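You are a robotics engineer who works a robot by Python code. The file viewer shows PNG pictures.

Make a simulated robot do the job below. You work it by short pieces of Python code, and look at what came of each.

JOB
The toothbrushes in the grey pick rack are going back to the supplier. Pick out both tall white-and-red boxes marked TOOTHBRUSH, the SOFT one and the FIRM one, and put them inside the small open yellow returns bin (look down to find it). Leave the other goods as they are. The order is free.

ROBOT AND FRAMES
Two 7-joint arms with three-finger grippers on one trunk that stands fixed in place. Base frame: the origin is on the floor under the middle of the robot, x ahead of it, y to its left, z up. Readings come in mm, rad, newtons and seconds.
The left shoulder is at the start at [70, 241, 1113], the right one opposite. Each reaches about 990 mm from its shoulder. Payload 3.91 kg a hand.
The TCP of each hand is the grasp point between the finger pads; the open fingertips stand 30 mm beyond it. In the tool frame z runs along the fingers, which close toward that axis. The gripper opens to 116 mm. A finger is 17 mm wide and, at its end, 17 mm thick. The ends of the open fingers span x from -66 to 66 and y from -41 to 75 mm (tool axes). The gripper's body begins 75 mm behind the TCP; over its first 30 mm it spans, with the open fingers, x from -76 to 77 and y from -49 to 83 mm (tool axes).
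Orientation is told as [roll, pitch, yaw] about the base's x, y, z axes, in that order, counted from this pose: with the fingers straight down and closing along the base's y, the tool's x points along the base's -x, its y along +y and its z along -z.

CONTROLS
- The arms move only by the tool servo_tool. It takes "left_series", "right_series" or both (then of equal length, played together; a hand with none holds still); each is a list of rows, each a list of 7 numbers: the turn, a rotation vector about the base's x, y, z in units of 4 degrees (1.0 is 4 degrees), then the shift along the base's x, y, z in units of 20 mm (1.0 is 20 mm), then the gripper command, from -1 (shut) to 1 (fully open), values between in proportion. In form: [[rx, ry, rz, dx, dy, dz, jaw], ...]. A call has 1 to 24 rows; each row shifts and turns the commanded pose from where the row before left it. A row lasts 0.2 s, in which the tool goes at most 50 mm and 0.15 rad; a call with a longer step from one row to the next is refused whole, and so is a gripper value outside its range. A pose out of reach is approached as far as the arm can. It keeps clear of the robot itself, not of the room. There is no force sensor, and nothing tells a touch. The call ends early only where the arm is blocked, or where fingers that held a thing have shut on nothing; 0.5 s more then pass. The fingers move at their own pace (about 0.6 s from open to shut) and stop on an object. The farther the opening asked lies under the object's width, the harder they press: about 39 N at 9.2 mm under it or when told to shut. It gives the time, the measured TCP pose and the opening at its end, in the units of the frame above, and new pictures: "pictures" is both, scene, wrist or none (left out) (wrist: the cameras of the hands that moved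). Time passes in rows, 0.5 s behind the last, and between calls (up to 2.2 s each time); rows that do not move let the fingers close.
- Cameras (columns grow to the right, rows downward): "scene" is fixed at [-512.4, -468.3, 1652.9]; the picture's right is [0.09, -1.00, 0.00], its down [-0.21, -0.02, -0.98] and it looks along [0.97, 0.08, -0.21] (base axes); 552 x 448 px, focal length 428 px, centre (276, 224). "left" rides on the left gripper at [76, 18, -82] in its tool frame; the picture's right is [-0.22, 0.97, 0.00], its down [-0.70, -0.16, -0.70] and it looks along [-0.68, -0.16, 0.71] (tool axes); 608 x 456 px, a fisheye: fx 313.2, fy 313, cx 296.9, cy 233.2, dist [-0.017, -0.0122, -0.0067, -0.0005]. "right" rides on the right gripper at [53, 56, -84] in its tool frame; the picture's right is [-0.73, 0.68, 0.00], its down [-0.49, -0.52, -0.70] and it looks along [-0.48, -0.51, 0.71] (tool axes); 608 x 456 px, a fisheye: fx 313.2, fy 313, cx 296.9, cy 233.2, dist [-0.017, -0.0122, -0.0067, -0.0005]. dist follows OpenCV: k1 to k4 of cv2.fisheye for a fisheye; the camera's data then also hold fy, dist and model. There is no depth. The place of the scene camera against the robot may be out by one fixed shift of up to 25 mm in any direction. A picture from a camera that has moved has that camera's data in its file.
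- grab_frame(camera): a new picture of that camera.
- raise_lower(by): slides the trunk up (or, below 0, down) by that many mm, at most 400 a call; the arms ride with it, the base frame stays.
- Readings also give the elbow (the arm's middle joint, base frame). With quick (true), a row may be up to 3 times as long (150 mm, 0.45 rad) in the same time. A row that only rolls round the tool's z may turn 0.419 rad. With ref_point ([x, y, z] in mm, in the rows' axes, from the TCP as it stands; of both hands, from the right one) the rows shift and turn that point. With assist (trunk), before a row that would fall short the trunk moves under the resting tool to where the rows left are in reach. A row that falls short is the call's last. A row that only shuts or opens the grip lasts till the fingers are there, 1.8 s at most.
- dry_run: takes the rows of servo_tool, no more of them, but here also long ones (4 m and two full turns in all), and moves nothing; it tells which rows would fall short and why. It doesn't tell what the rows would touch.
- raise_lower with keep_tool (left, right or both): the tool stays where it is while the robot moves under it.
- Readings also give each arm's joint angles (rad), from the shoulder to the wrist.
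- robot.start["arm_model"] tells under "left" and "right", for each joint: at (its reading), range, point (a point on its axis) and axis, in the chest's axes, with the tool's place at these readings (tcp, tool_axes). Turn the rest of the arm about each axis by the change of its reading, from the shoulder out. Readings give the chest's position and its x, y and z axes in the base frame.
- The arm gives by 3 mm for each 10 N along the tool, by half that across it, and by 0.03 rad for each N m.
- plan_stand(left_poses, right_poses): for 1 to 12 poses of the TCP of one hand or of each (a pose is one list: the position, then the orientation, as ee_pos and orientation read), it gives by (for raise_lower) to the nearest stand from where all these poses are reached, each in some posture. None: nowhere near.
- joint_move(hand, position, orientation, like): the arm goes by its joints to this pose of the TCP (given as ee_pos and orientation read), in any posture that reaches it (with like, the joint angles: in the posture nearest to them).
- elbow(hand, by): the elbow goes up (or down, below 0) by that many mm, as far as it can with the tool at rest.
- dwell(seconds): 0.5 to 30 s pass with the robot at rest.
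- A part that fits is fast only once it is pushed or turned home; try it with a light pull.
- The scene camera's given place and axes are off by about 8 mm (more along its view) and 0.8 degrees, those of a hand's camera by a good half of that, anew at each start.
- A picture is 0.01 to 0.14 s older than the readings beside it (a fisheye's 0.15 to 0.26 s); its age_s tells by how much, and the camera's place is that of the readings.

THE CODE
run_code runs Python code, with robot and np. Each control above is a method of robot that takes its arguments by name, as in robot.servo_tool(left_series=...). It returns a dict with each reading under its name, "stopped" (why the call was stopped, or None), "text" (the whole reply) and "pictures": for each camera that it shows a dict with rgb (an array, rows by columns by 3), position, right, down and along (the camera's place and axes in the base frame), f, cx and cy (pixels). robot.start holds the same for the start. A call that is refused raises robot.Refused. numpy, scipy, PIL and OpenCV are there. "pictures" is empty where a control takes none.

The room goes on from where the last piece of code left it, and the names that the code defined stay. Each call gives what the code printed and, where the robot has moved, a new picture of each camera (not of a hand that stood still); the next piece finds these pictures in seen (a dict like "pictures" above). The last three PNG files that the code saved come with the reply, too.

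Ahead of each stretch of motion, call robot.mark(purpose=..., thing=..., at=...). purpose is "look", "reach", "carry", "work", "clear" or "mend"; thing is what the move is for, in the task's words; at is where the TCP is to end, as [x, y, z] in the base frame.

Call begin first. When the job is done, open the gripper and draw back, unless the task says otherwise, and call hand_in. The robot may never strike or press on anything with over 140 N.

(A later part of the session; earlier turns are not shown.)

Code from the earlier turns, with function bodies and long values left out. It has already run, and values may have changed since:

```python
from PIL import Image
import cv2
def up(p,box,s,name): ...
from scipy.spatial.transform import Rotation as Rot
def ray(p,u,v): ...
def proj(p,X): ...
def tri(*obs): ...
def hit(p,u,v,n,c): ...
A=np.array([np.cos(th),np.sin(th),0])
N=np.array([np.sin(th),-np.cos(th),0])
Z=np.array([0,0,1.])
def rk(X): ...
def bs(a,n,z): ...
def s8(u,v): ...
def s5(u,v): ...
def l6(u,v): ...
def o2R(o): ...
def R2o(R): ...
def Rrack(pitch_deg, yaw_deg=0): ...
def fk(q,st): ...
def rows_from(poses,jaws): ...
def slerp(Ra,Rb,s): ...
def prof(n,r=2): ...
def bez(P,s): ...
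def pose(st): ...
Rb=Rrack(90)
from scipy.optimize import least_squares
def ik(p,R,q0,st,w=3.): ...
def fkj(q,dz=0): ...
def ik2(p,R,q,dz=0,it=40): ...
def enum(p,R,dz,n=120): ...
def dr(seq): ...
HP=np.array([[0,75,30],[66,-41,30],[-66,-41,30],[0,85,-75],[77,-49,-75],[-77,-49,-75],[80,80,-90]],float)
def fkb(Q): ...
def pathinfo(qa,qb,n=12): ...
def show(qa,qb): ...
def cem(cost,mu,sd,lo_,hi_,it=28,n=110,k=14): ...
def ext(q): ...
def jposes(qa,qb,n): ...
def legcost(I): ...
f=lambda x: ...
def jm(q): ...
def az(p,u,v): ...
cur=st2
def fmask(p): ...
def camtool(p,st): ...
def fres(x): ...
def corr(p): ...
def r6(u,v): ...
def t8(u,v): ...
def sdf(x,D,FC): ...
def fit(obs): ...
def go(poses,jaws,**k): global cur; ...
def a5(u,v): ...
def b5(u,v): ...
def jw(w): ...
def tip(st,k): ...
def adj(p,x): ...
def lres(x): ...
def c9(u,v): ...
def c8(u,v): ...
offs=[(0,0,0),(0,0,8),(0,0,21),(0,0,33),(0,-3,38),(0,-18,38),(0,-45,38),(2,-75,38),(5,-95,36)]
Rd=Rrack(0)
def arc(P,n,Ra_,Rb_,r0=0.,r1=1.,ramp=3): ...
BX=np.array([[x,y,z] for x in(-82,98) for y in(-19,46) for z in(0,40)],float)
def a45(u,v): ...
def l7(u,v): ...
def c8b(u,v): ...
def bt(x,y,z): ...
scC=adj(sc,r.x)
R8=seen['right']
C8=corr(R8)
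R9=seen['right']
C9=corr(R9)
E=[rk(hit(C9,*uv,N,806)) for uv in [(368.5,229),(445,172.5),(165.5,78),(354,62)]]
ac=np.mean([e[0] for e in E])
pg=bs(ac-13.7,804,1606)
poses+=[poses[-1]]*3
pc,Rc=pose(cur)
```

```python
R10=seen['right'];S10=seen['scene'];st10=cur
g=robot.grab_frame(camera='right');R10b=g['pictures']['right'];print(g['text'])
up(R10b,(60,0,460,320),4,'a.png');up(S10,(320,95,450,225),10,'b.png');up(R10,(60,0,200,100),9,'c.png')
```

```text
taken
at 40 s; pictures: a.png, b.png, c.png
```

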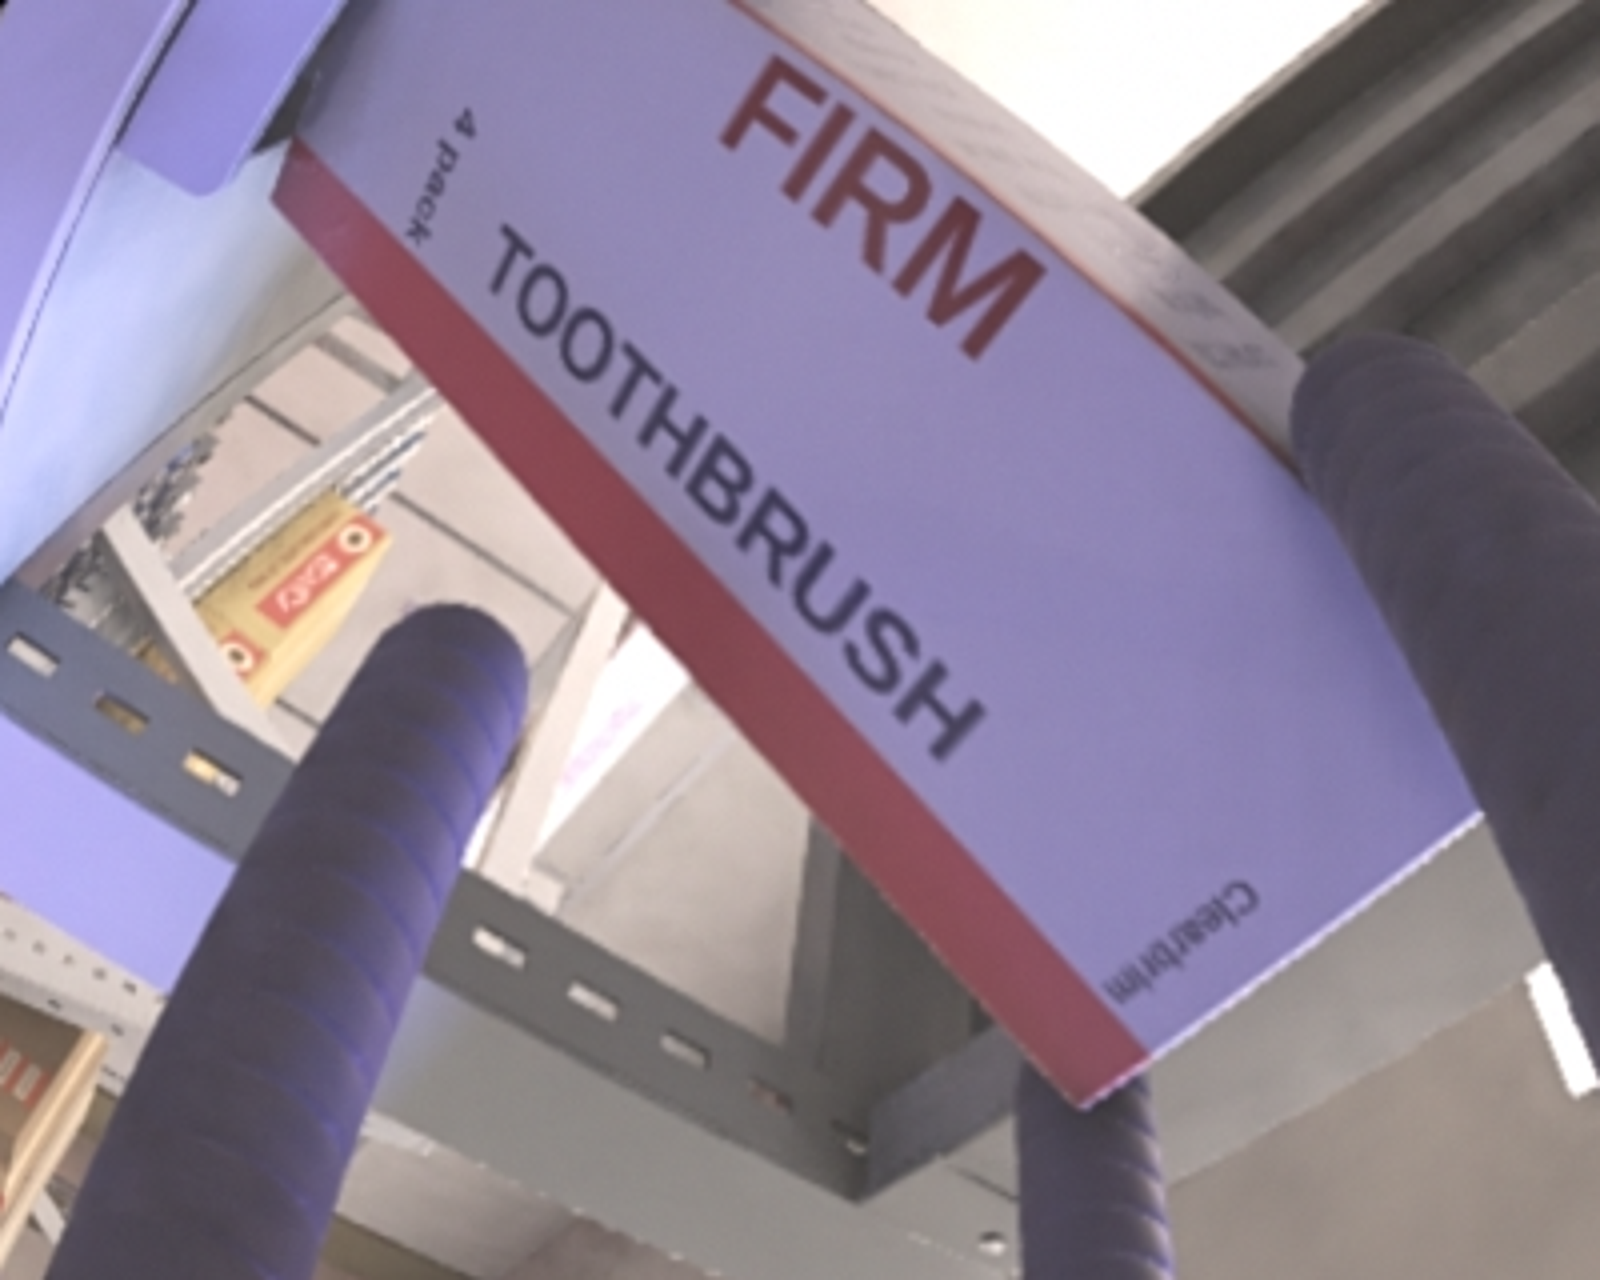

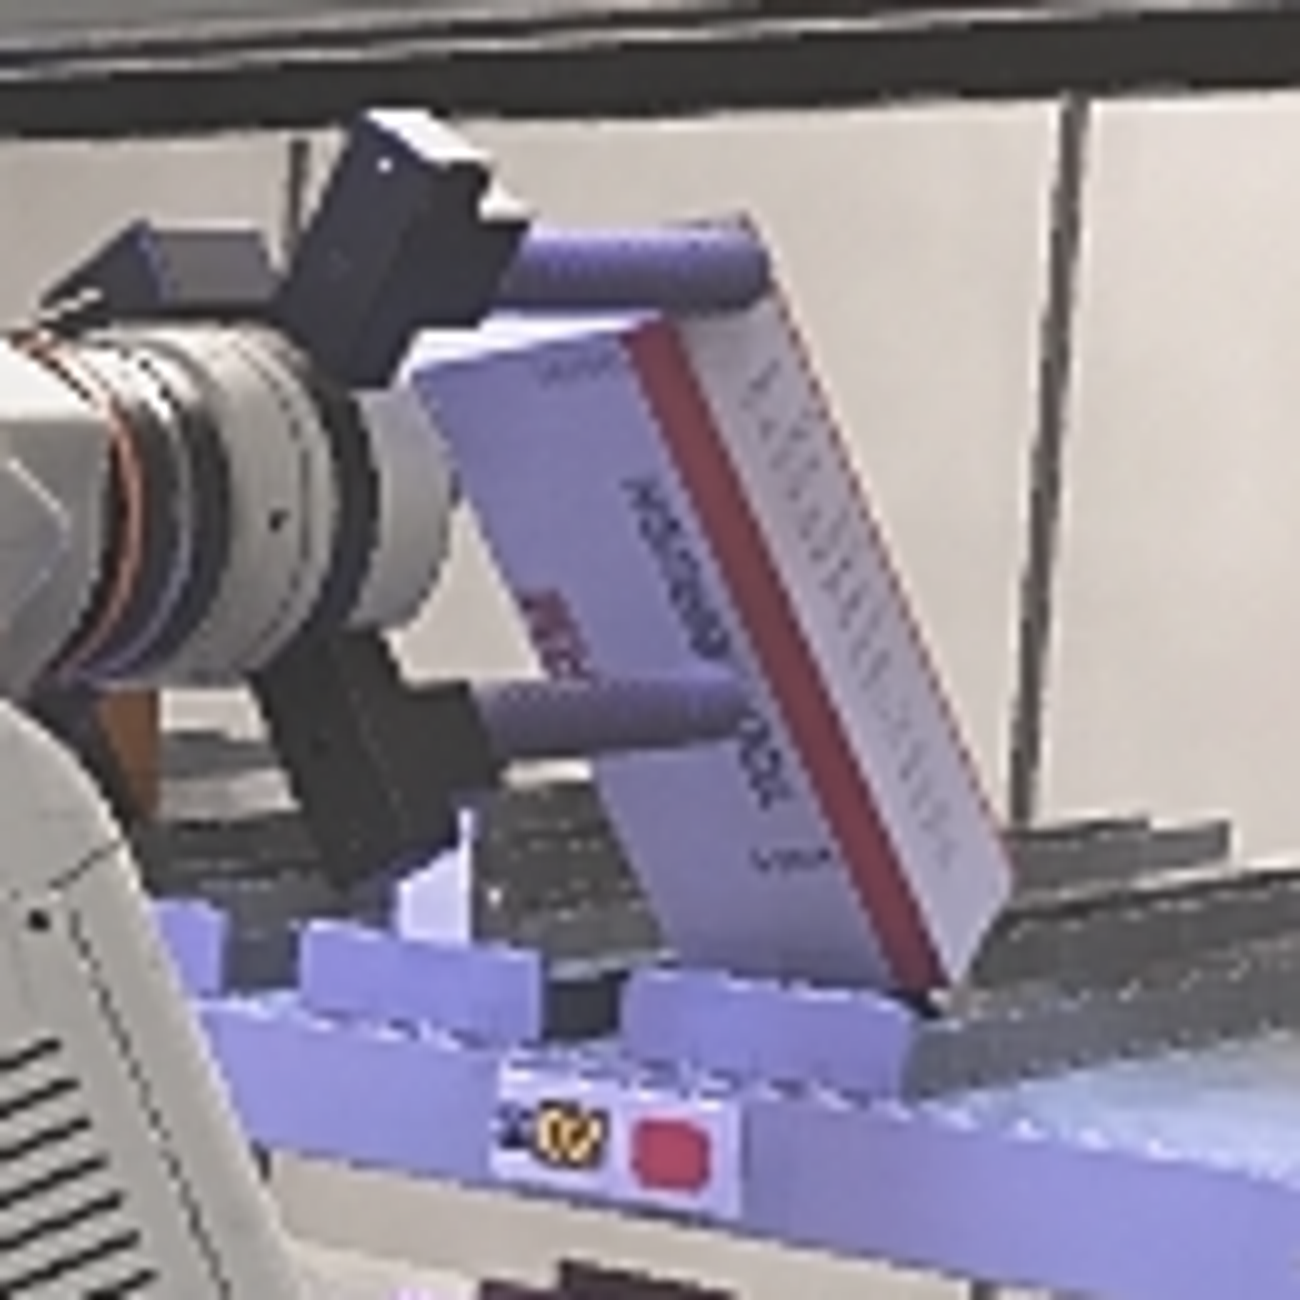

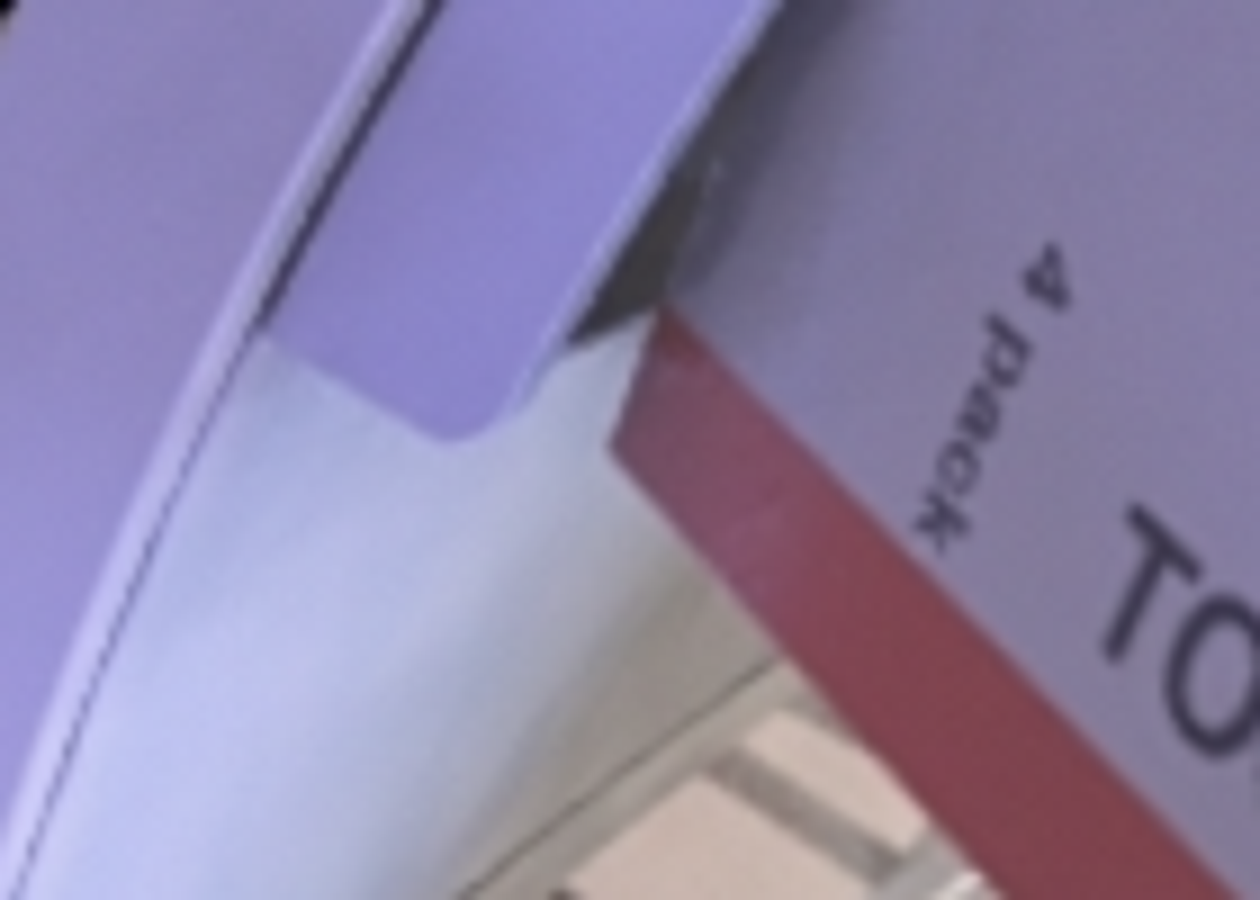

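```python
W_,D_,H_=64.7,40,180
RK=np.array([A,N,Z])  # base->rack (mirror)
def a4(u,v): return (60+u/4-.5,v/4-.5)
def s10(u,v): return (320+u/10-.5,95+v/10-.5)
def bpt(x,c): return x[:3]+Rot.from_rotvec(x[3:6]).as_matrix()@bs(*c)
def fitbox(pts,edges,x0):
    def f(x):
        out=[]
        for cam,c,uv,w in pts: out+=list((proj(cam,bpt(x,c))-uv)*w)
        for cam,c0,c1,uv,w in edges:
            o,d=ray(cam,*uv);n=np.cross(bpt(x,c0)-o,bpt(x,c1)-o);out.append(cam['f']*w*(d@n)/np.linalg.norm(n))
        return np.array(out)
    r=least_squares(f,x0,x_scale=[1,1,1,.01,.01,.01]);print('res',r.fun.round(1));return r.x
def report(x,st):
    for c in [(w,d,h) for h in(0,H_) for d in(0,D_) for w in(0,W_)]: print(c,rk(bpt(x,c)).round(1))
    print('com',rk(bpt(x,(W_/2,D_/2,H_/2))).round(1))
    Rx=Rot.from_rotvec(x[3:6]).as_matrix();print('w,d,h axes',rk(Rx@A),rk(Rx@N),rk(Rx@Z))
    p,R=pose(st);r=st['right_width']/2+8.5
    for nm,f in (('single',(0,r)),('lower',(.866*r,-r/2)),('upper',(-.866*r,-r/2))):
        print(nm,[rk(Rx.T@(p+R@np.array([*f,z])-x[:3])).round(1) for z in (21.5,0,-20)],rk(p+R@np.array([*f,21.5])).round(1))
C10=corr(R10b)
pts=[(C10,(0,0,0),a4(272,198),1),(C10,(0,0,H_),a4(1083,1110),1)]+[(scC,c,s10(*uv),.7) for c,uv in [((0,0,H_),(665,317)),((W_,0,H_),(408,378)),((0,D_,H_),(745,212)),((0,0,0),(948,990)),((0,D_,0),(1020,885))]]
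edges=[(C10,(W_,0,0),(W_,0,H_),a4(*uv),1) for uv in[(735,0),(1290,470)]]+[(C10,(W_,D_,0),(W_,D_,H_),a4(*uv),1) for uv in[(862,0),(1300,352)]]+[(C10,(0,0,H_),(W_,0,H_),a4(1480,815),1)]
xb=fitbox(pts,edges,np.r_[bs(-165,820,1530),A*-.5]);report(xb,st10)
```

```text
res [ 0.  -1.3  0.2  0.3  0.9  0.2  0.2 -0.2  0.2  0.3  1.5  0.3  0.5 -0.1 -1.1  0.6 -0.3  0.2 -0.2]
(0, 0, 0) [-173.8  822.3 1529. ]
(64.7, 0, 0) [-110.5  815.8 1517.2]
(0, 40, 0) [-166.4  855.2 1550.6]
(64.7, 40, 0) [-103.1  848.6 1538.9]
(0, 0, 180) [-156.9  721.1 1676.9]
(64.7, 0, 180) [ -93.6  714.6 1665.1]
(0, 40, 180) [-149.4  754.  1698.5]
(64.7, 40, 180) [ -86.2  747.4 1686.8]
com [-130.   784.9 1607.9]
w,d,h axes [ 0.978 -0.102 -0.182] [0.186 0.821 0.54 ] [ 0.094 -0.562  0.822]
single [array([ 74.2,   2.7, 151.2]), array([ 76.4, -15. , 163.2]), array([ 78.4, -31.5, 174.3])] [ -86.5  732.1 1641.2]
lower [array([  7.4, -34.9, 107.8]), array([  9.6, -52.6, 119.8]), array([ 11.6, -69.1, 130.9])] [-162.9  732.4 1597.4]
upper [array([ -8.3,  12.3, 180.5]), array([ -6.1,  -5.4, 192.5]), array([ -4.1, -21.9, 203.6])] [-162.7  731.8 1685.4]
at 40 s; pictures: none, as the robot has not moved
```

```python
def tipw(p,R,w,k=0):
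    r=w/2+8.5;f=[(0,r),(.866*r,-r/2),(-.866*r,-r/2)][k];return p+R@np.array([*f,21.5])
def about_tip(pc,Rc,w,d,R1,n,mid=None):
    t0=tipw(pc,Rc,w);out=[]
    for s in prof(n):
        R=slerp(Rc,R1,s);t=t0+(d*s if mid is None else bez([0*d,mid,d],s));out.append((t-tipw(0*pc,R,w),R))
    return out
pc,Rc=pose(cur)
poses=about_tip(pc,Rc,84.7,bs(0,41,10),Rrack(81),8,bs(0,19,6))
robot.mark(purpose='mend',thing='FIRM toothbrush box',at=[float(v) for v in poses[-1][0]])
go(poses,[jw(84)]*8)
R11=robot.grab_frame(camera='right')['pictures']['right'];S11=robot.grab_frame(camera='scene')['pictures']['scene'];st11=cur
up(R11,(40,0,500,380),3.5,'a.png');up(S11,(320,95,450,225),10,'b.png')
```

```text
t 41.9 stopped None pos [-139.4  752.5 1656.3] rot err [ 0.21  0.22 -0.17] w 84.7 [2.705, 0.988, 1.733, 1.234, -1.712, -2.1, 1.091] [161.6, -532.1, 1323.1] [4.5, -1.7, 1112.7]
at 42 s; pictures: scene, right, a.png, b.png
```

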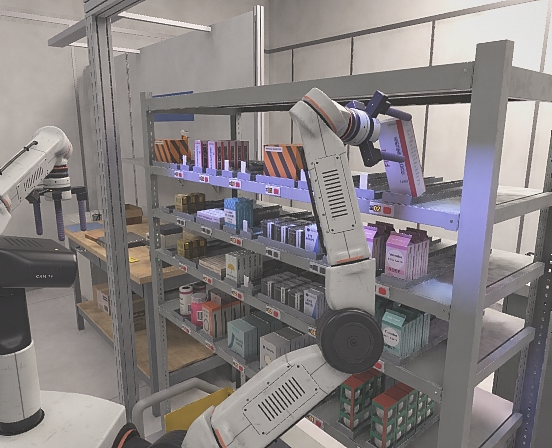

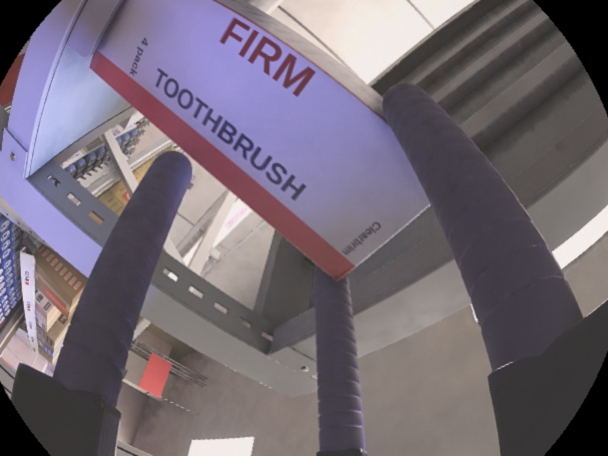

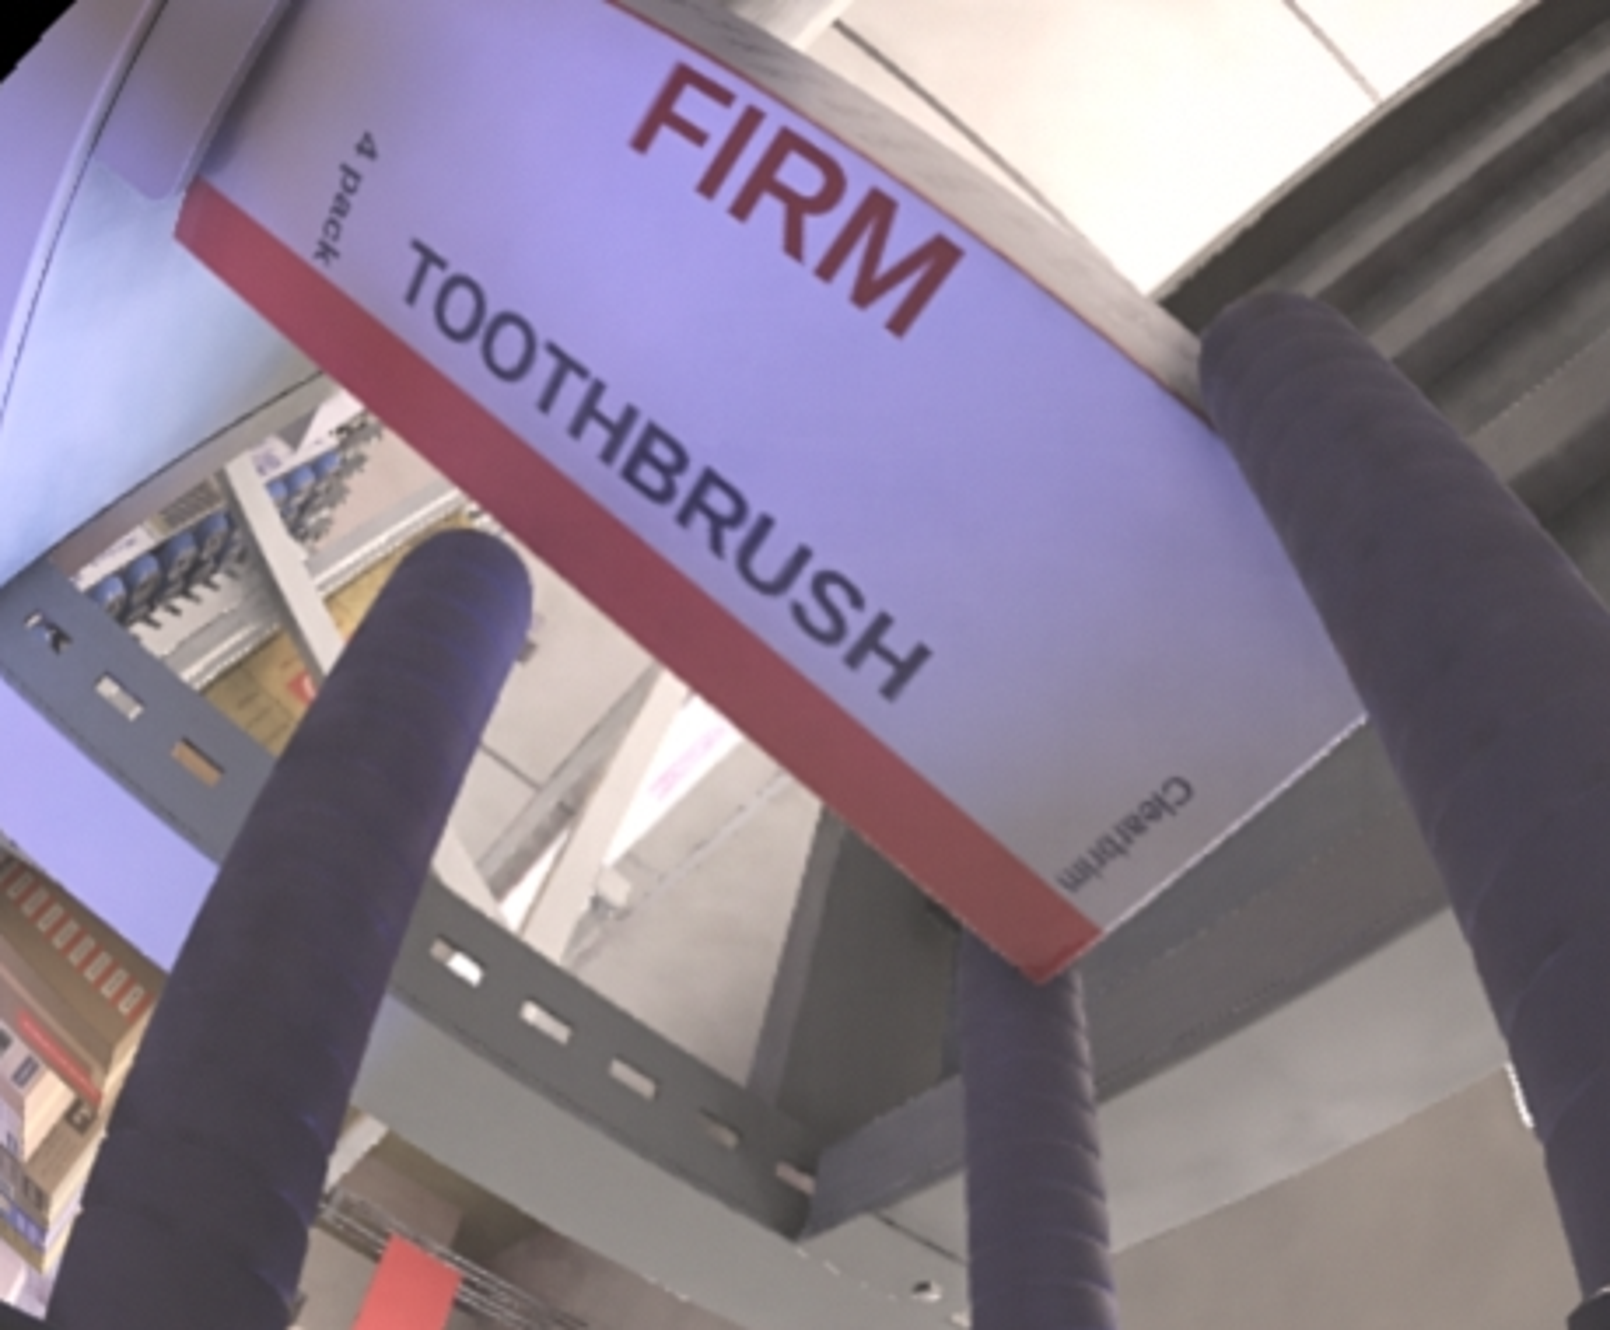

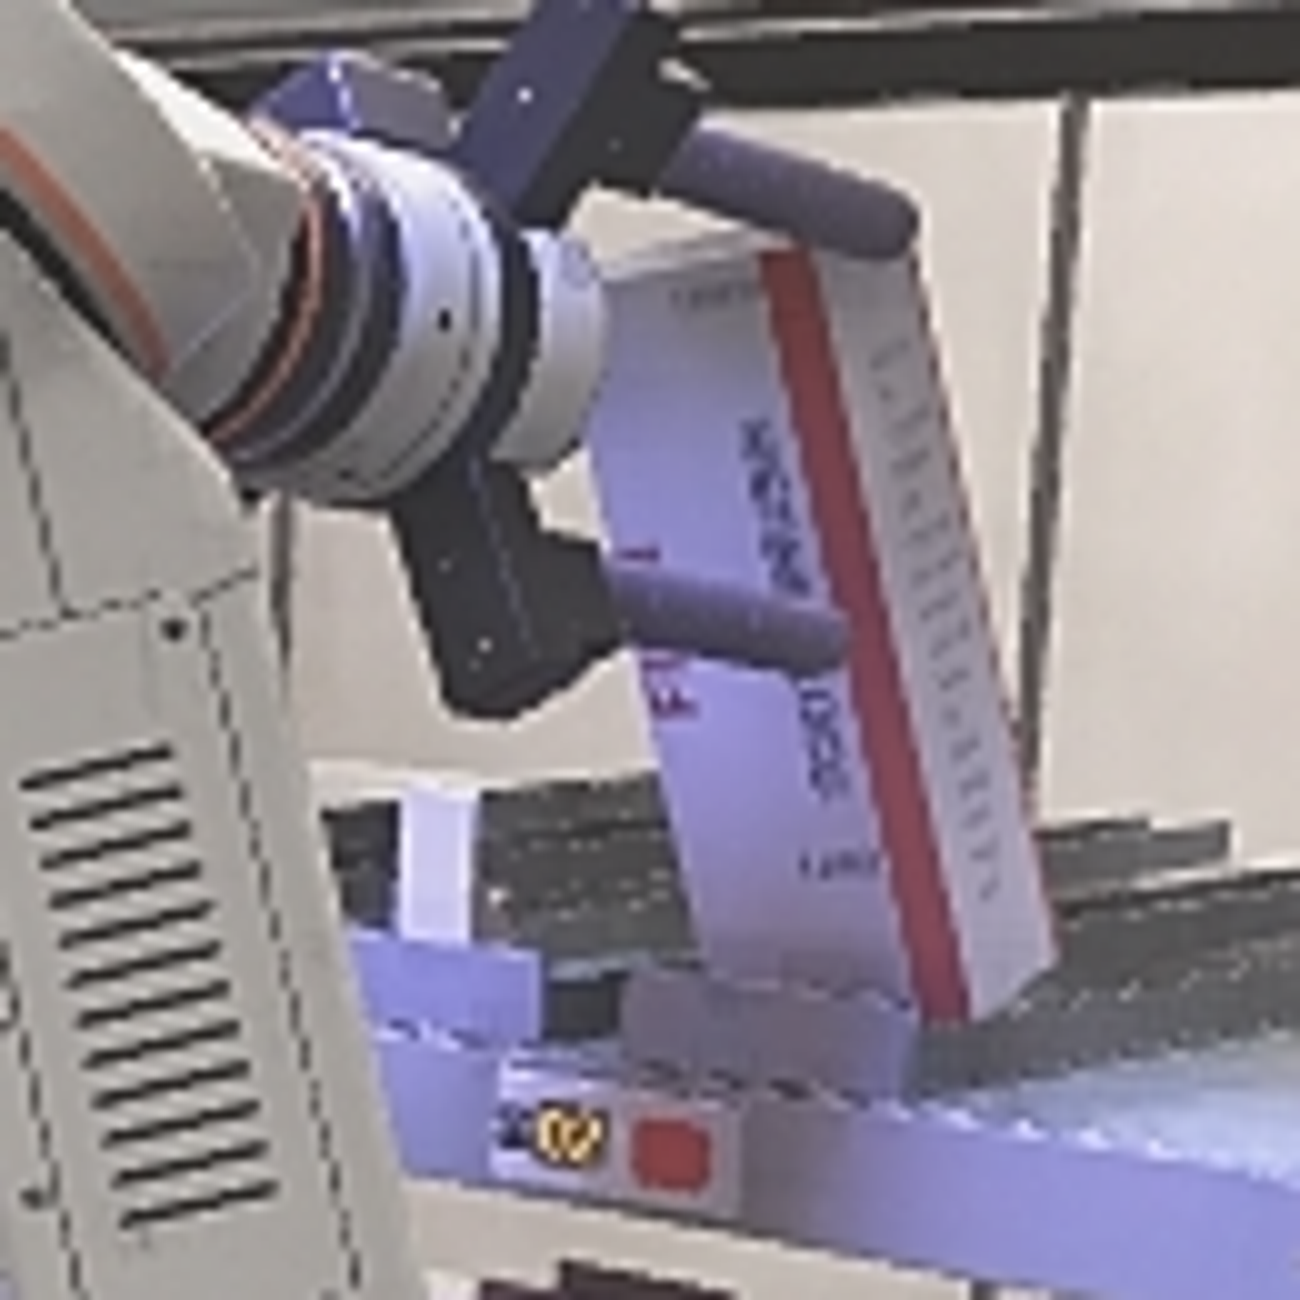

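```python
def a35(u,v): return (40+u/3.5-.5,v/3.5-.5)
C11=corr(R11)
pts=[(C11,(0,0,0),a35(174,234),1),(C11,(0,0,H_),a35(1038,986),1)]+[(scC,c,s10(*uv),.7) for c,uv in [((0,0,H_),(803,245)),((0,0,0),(975,1020)),((0,D_,0),(1062,962))]]
edges=[(C11,(W_,0,0),(W_,0,H_),a35(*uv),1) for uv in[(612,0),(1205,412)]]+[(C11,(W_,D_,0),(W_,D_,H_),a35(*uv),1) for uv in[(738,0),(1200,335)]]+[(C11,(0,0,H_),(W_,0,H_),a35(1367,718),1),(scC,(W_,0,0),(W_,0,H_),s10(705,965),.7),(scC,(W_,0,0),(W_,0,H_),s10(592,450),.7)]
xb=fitbox(pts,edges,xb);report(xb,st11)
print('pusher',[rk(hit(scC,*s10(*uv),N,812)).round(1) for uv in [(402,790),(475,790),(470,940)]],'lip',[rk(hit(scC,*s10(*uv),N,804)).round(1) for uv in [(543,950),(628,968),(912,1008)]])
```

```text
res [-0.1 -2.5  1.2  0.3  0.1  0.3  0.8  1.2  0.3  0.7 -0.4 -0.8 -2.3  1.3  0.  -0.3  0.7]
(0, 0, 0) [-182.1  816.9 1521. ]
(64.7, 0, 0) [-118.6  812.8 1509.6]
(0, 40, 0) [-177.8  855.2 1531.4]
(64.7, 40, 0) [-114.3  851.2 1520. ]
(0, 0, 180) [-154.7  767.2 1691.8]
(64.7, 0, 180) [ -91.2  763.2 1680.4]
(0, 40, 180) [-150.4  805.6 1702.3]
(64.7, 40, 180) [ -86.8  801.5 1690.9]
com [-134.5  809.2 1605.9]
w,d,h axes [ 0.982 -0.063 -0.176] [0.108 0.959 0.261] [ 0.152 -0.276  0.949]
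single [array([ 71.3,   3.4, 151.5]), array([ 72.1, -16.1, 160.6]), array([ 72.8, -34.2, 169.1])] [ -88.6  773.9 1653.1]
lower [array([  4.7, -23.2, 100.3]), array([  5.5, -42.7, 109.5]), array([  6.2, -60.8, 118. ])] [-164.7  766.6 1609.3]
upper [array([-11.8,  13. , 178.9]), array([-11. ,  -6.5, 188. ]), array([-10.3, -24.6, 196.5])] [-165.1  780.7 1696.2]
pusher [array([ -18.5,  812. , 1562.8]), array([ -41. ,  812. , 1564.7]), array([ -41.8,  812. , 1527.7])] lip [array([ -69.8,  804. , 1529.1]), array([ -94.6,  804. , 1527.6]), array([-170.9,  804. , 1527.3])]
at 42 s; pictures: none, as the robot has not moved
```

```python
pc,Rc=pose(cur)
poses=about_tip(pc,Rc,84.7,bs(3,38,1),Rrack(77),8,bs(1.5,19,1.5))
robot.mark(purpose='mend',thing='FIRM toothbrush box',at=[float(v) for v in poses[-1][0]])
go(poses,[jw(84)]*8)
R12=robot.grab_frame(camera='right')['pictures']['right'];S12=robot.grab_frame(camera='scene')['pictures']['scene'];st12=cur
up(R12,(0,0,500,380),3.2,'a.png');up(S12,(320,95,450,225),10,'b.png')
```

```text
t 43.7 stopped None pos [-135.3  790.1 1659.9] rot err [ 0.17  0.07 -0.04] w 84.8 [2.697, 0.911, 1.707, 1.038, -1.737, -2.023, 0.993] [174.7, -515.0, 1343.6] [4.4, -2.2, 1112.6]
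at 44 s; pictures: scene, right, a.png, b.png
```

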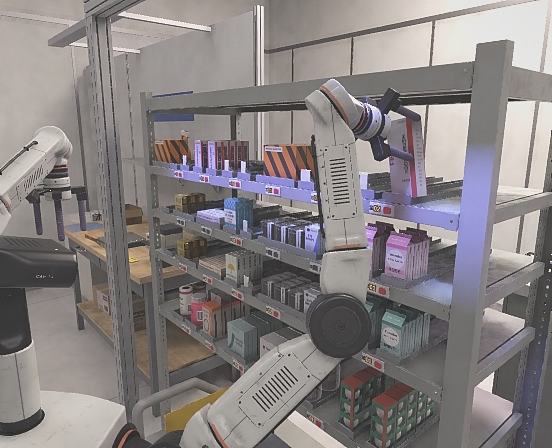

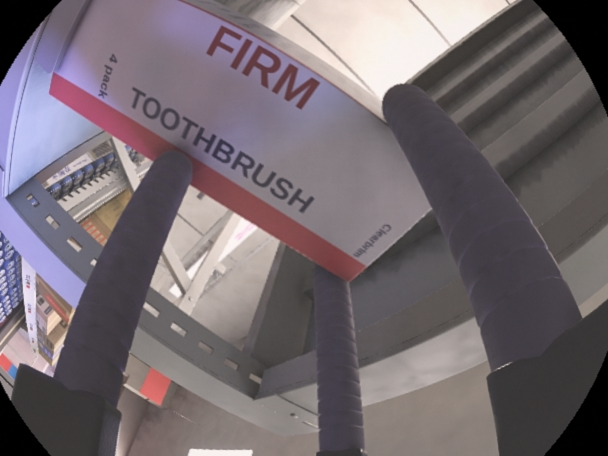

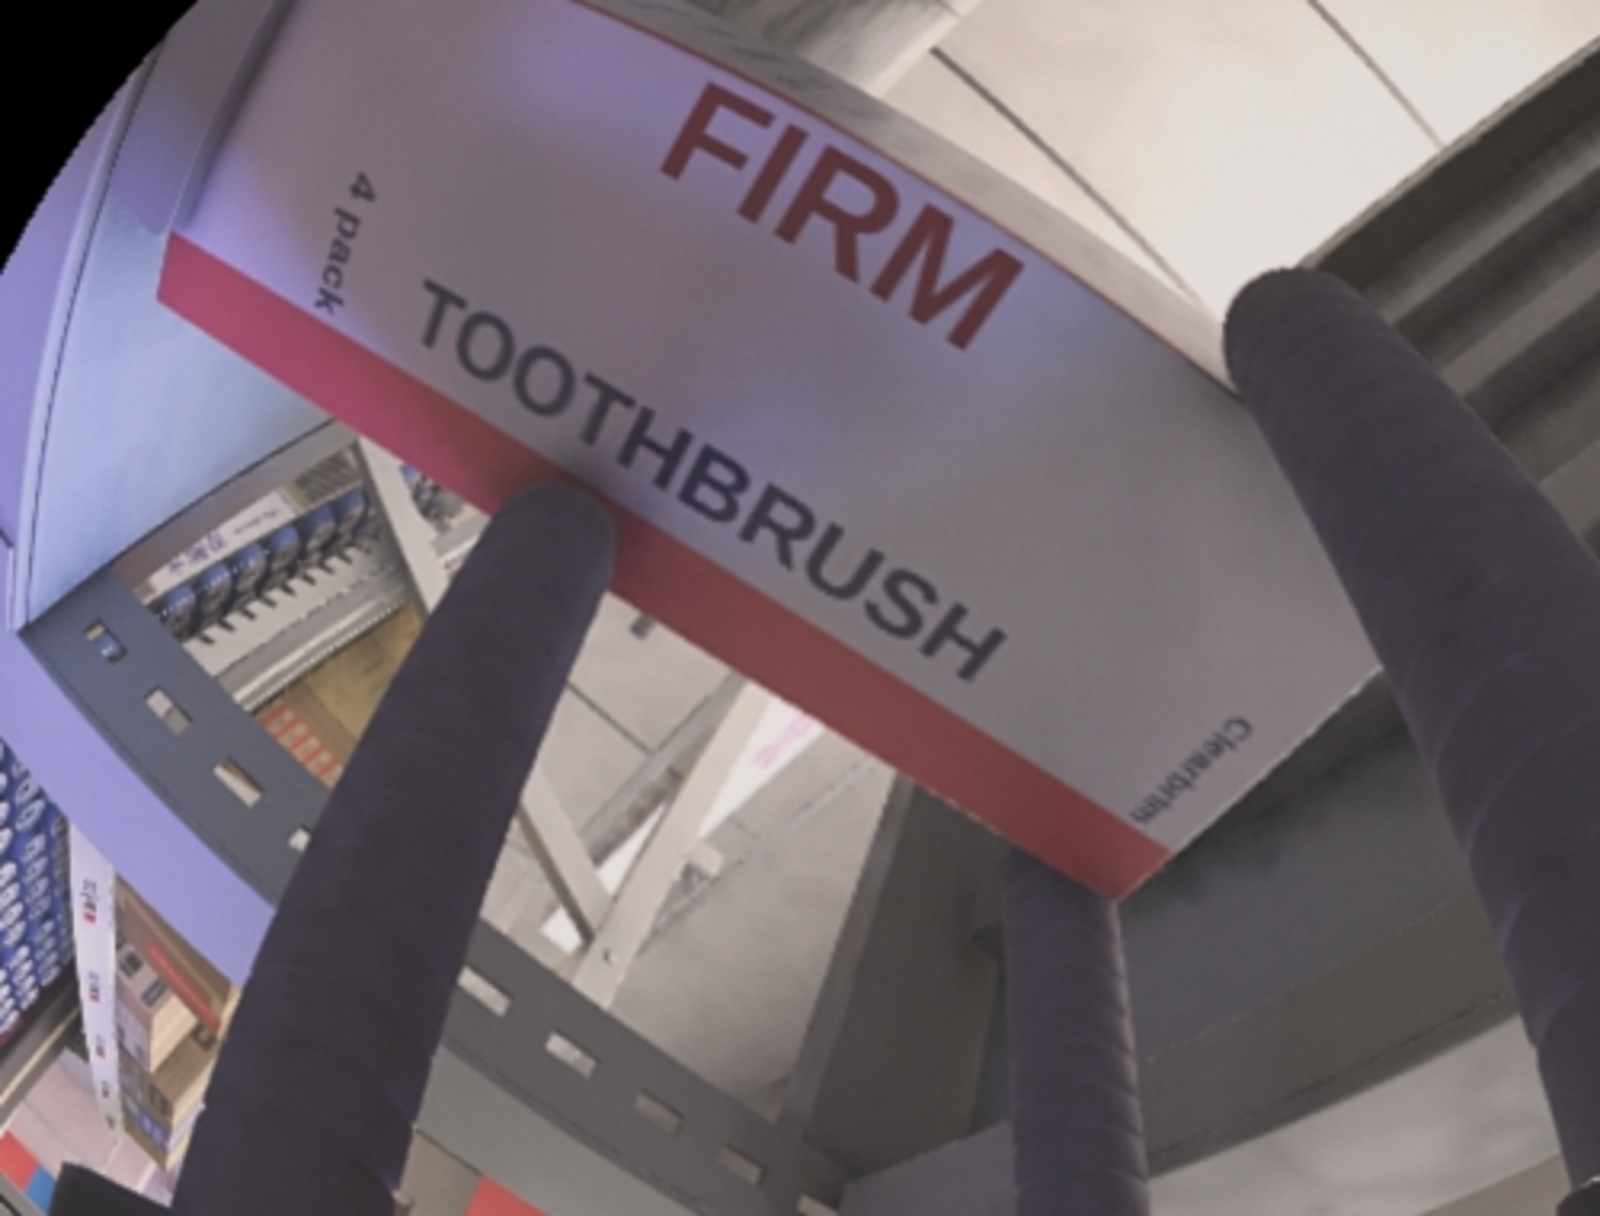

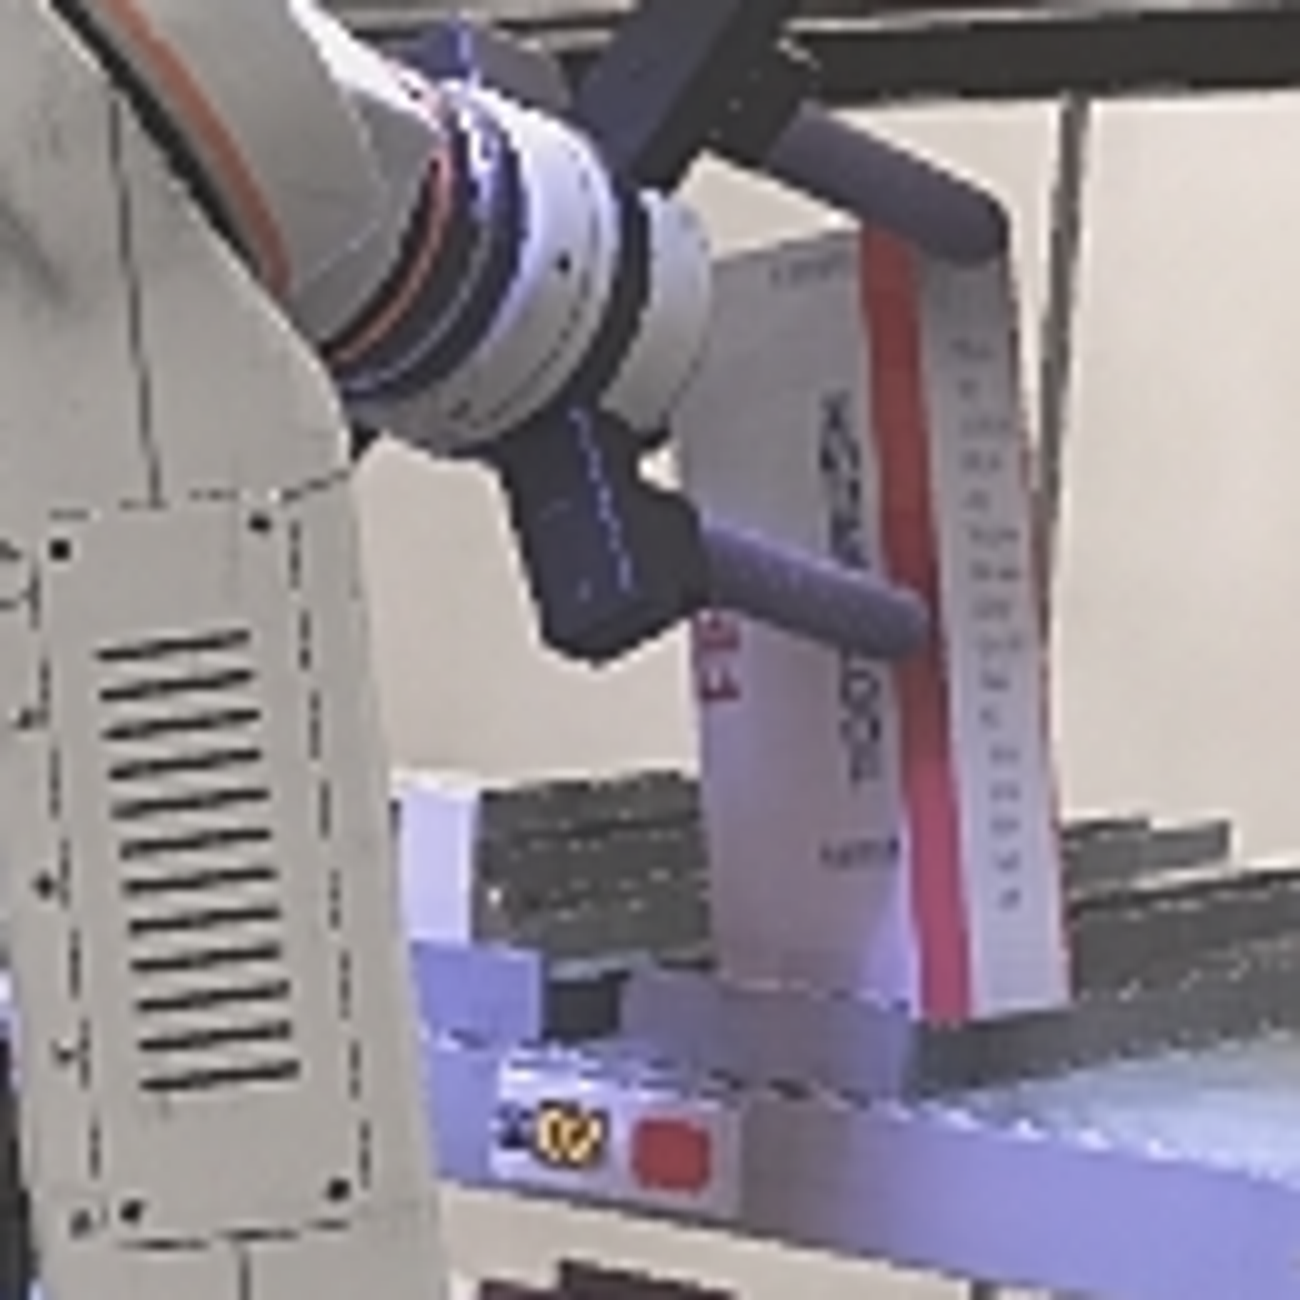

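```python
def a32(u,v): return (u/3.2-.5,v/3.2-.5)
C12=corr(R12)
pts=[(C12,(0,0,0),a32(157,298),1),(C12,(0,0,H_),a32(1116,905),1)]+[(scC,c,s10(*uv),.7) for c,uv in [((0,0,0),(975,1018)),((0,D_,0),(1075,1002))]]
edges=[(C12,(W_,0,0),(W_,0,H_),a32(*uv),1) for uv in[(578,0),(1230,380)]]+[(C12,(W_,D_,0),(W_,D_,H_),a32(*uv),1) for uv in[(880,95),(1220,315)]]+[(C12,(0,0,H_),(W_,0,H_),a32(1380,668),1),(scC,(W_,0,0),(W_,0,H_),s10(720,970),.7),(scC,(W_,0,0),(W_,0,H_),s10(675,470),.7),(scC,(0,0,0),(0,0,H_),s10(915,260),.7),(scC,(0,D_,0),(0,D_,H_),s10(1013,280),.7),(scC,(0,0,H_),(W_,0,H_),s10(790,243),.7)]
xb=fitbox(pts,edges,xb);report(xb,st12)
xh=fitbox([p for p in pts if p[0] is C12],[e for e in edges if e[0] is C12],xb);report(xh,st12)
```

```text
res [-0.9 -2.3  1.7 -0.2  1.3  1.3  0.8  1.  -1.3 -0.4 -0.5 -0.2 -0.1 -0.8 -0.   0.5  0.4  0.4]
(0, 0, 0) [-187.1  811.7 1522.2]
(64.7, 0, 0) [-123.7  810.2 1509.2]
(0, 40, 0) [-186.1  851.7 1522.5]
(64.7, 40, 0) [-122.7  850.2 1509.4]
(0, 0, 180) [-150.9  809.7 1698.5]
(64.7, 0, 180) [ -87.5  808.2 1685.5]
(0, 40, 180) [-149.9  849.6 1698.8]
(64.7, 40, 180) [ -86.5  848.1 1685.7]
com [-136.8  829.9 1604. ]
w,d,h axes [ 0.979 -0.023 -0.201] [0.025 1.    0.006] [ 0.201 -0.011  0.979]
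single [array([ 73.8,   2.8, 150.8]), array([ 73.3, -18.1, 155.8]), array([ 72.8, -37.5, 160.5])] [ -84.5  811.1 1655.1]
lower [array([ 8. , -9.5, 93.4]), array([  7.5, -30.4,  98.5]), array([  7. , -49.8, 103.1])] [-160.7  801.  1612.1]
upper [array([ -9.9,  11.2, 177.3]), array([-10.4,  -9.7, 182.3]), array([-10.8, -29.2, 187. ])] [-160.9  821.1 1697.9]
res [-0.6 -2.2  1.3  0.2 -1.6  0.  -0.6  0.2  0.3]
(0, 0, 0) [-187.6  812.4 1521.9]
(64.7, 0, 0) [-124.3  810.8 1508.5]
(0, 40, 0) [-186.5  852.3 1522.4]
(64.7, 40, 0) [-123.3  850.8 1509.1]
(0, 0, 180) [-150.6  808.8 1698. ]
(64.7, 0, 180) [ -87.3  807.2 1684.6]
(0, 40, 180) [-149.5  848.7 1698.6]
(64.7, 40, 180) [ -86.3  847.2 1685.2]
com [-136.9  829.8 1603.5]
w,d,h axes [ 0.978 -0.023 -0.206] [0.027 1.    0.015] [ 0.206 -0.02   0.978]
single [array([ 73.5,   3.5, 151.6]), array([ 73. , -17.4, 156.8]), array([ 72.5, -36.8, 161.6])] [ -84.5  811.1 1655.1]
lower [array([ 8. , -9.3, 94. ]), array([  7.5, -30.1,  99.2]), array([  7. , -49.5, 104.1])] [-160.7  801.  1612.1]
upper [array([-10.3,  12. , 177.6]), array([-10.8,  -8.8, 182.8]), array([-11.3, -28.2, 187.6])] [-160.9  821.1 1697.9]
at 44 s; pictures: none, as the robot has not moved
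```

```python
Rx=Rot.from_rotvec(xb[3:6]).as_matrix()
def clear(p,R,w):
    r=w/2+8.5;out=[]
    for f in [(0,r),(.866*r,-r/2),(-.866*r,-r/2)]:
        q=np.array([rk(Rx.T@(p+R@np.array([*f,z])-xb[:3])) for z in np.linspace(-50,21.5,30)])
        out.append(np.linalg.norm(q-np.clip(q,0,[W_,D_,H_]),axis=1).min()-8.5)
    return np.round(out,1)
pc,Rc=pose(cur);Rg=Rx@Rb
print(rk(Rx.T@(pc-xb[:3])))
b0=rk(Rx.T@(pc-xb[:3]))
P=[pc,bpt(xb,(15,b0[1]-3,b0[2]-12)),bpt(xb,(16,-16,102)),bpt(xb,(17.5,20,100))]
poses=[(pc,Rc)]*3+[(bez(P,s),slerp(Rc,Rg,min(1,s/.6))) for s in prof(10)[1:]]
for p,R in poses: print(rk(p).round(),clear(p,R,116),'block top',rk(p+R@np.array([-77,-45,-48])).round())
```

```text
[ 23.456 -19.388 145.524]
[-135.  790. 1660.] [15.8  4.3 13.5] block top [-180.  761. 1746.]
[-135.  790. 1660.] [15.8  4.3 13.5] block top [-180.  761. 1746.]
[-135.  790. 1660.] [15.8  4.3 13.5] block top [-180.  761. 1746.]
[-136.  790. 1659.] [15.1  3.7 13.7] block top [-181.  760. 1745.]
[-139.  790. 1656.] [13.6  2.2 13.7] block top [-181.  757. 1742.]
[-142.  790. 1650.] [11.8  1.2 12.8] block top [-181.  753. 1736.]
[-145.  792. 1643.] [10.6  2.7 11.6] block top [-180.  751. 1728.]
[-147.  796. 1635.] [10.  6. 10.] block top [-179.  751. 1720.]
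[-149.  801. 1628.] [9.8 8.3 8.3] block top [-178.  753. 1713.]
[-150.  809. 1623.] [9.9 8.1 8.1] block top [-179.  761. 1707.]
[-150.  819. 1619.] [10.3  7.7  7.7] block top [-180.  771. 1703.]
[-150.  827. 1617.] [10.7  7.4  7.4] block top [-179.  779. 1701.]
[-149.  830. 1617.] [10.8  7.2  7.2] block top [-179.  782. 1701.]
at 44 s; pictures: none, as the robot has not moved
```

```python
robot.mark(purpose='mend',thing='FIRM toothbrush box',at=[float(v) for v in P[-1]])
go([(pc,Rc)]*2,[1])
R13=robot.grab_frame(camera='right')['pictures']['right'];S13=robot.grab_frame(camera='scene')['pictures']['scene'];st13=cur
def overlay(cam,rgb,x,box,s,name):
    im=np.array(Image.fromarray(rgb).crop(box).resize((int((box[2]-box[0])*s),int((box[3]-box[1])*s)),Image.BICUBIC))
    cs=[np.array((w,d,h)) for h in(0,H_) for d in(0,D_) for w in(0,W_)]
    for i,c0 in enumerate(cs):
        for c1 in cs[i+1:]:
            if (c0!=c1).sum()==1:
                for t in np.linspace(0,1,15):
                    u=(proj(cam,bpt(x,c0+(c1-c0)*t))+.5-box[:2])*s;cv2.circle(im,(int(u[0]),int(u[1])),2,(0,255,0),-1)
    Image.fromarray(im).save(name)
overlay(corr(R13),R13['rgb'],xb,(0,0,500,380),2.5,'a.png');overlay(scC,S13['rgb'],xb,(340,95,450,225),7,'b.png')
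```

```text
t 45.3 stopped None pos [-135.5  790.  1660.2] rot err [ 0.11  0.03 -0.  ] w 116.0 [2.7, 0.909, 1.707, 1.035, -1.735, -2.026, 0.995] [175.2, -512.9, 1343.2] [4.8, -2.3, 1112.6]
at 45 s; pictures: scene, right, a.png, b.png
```

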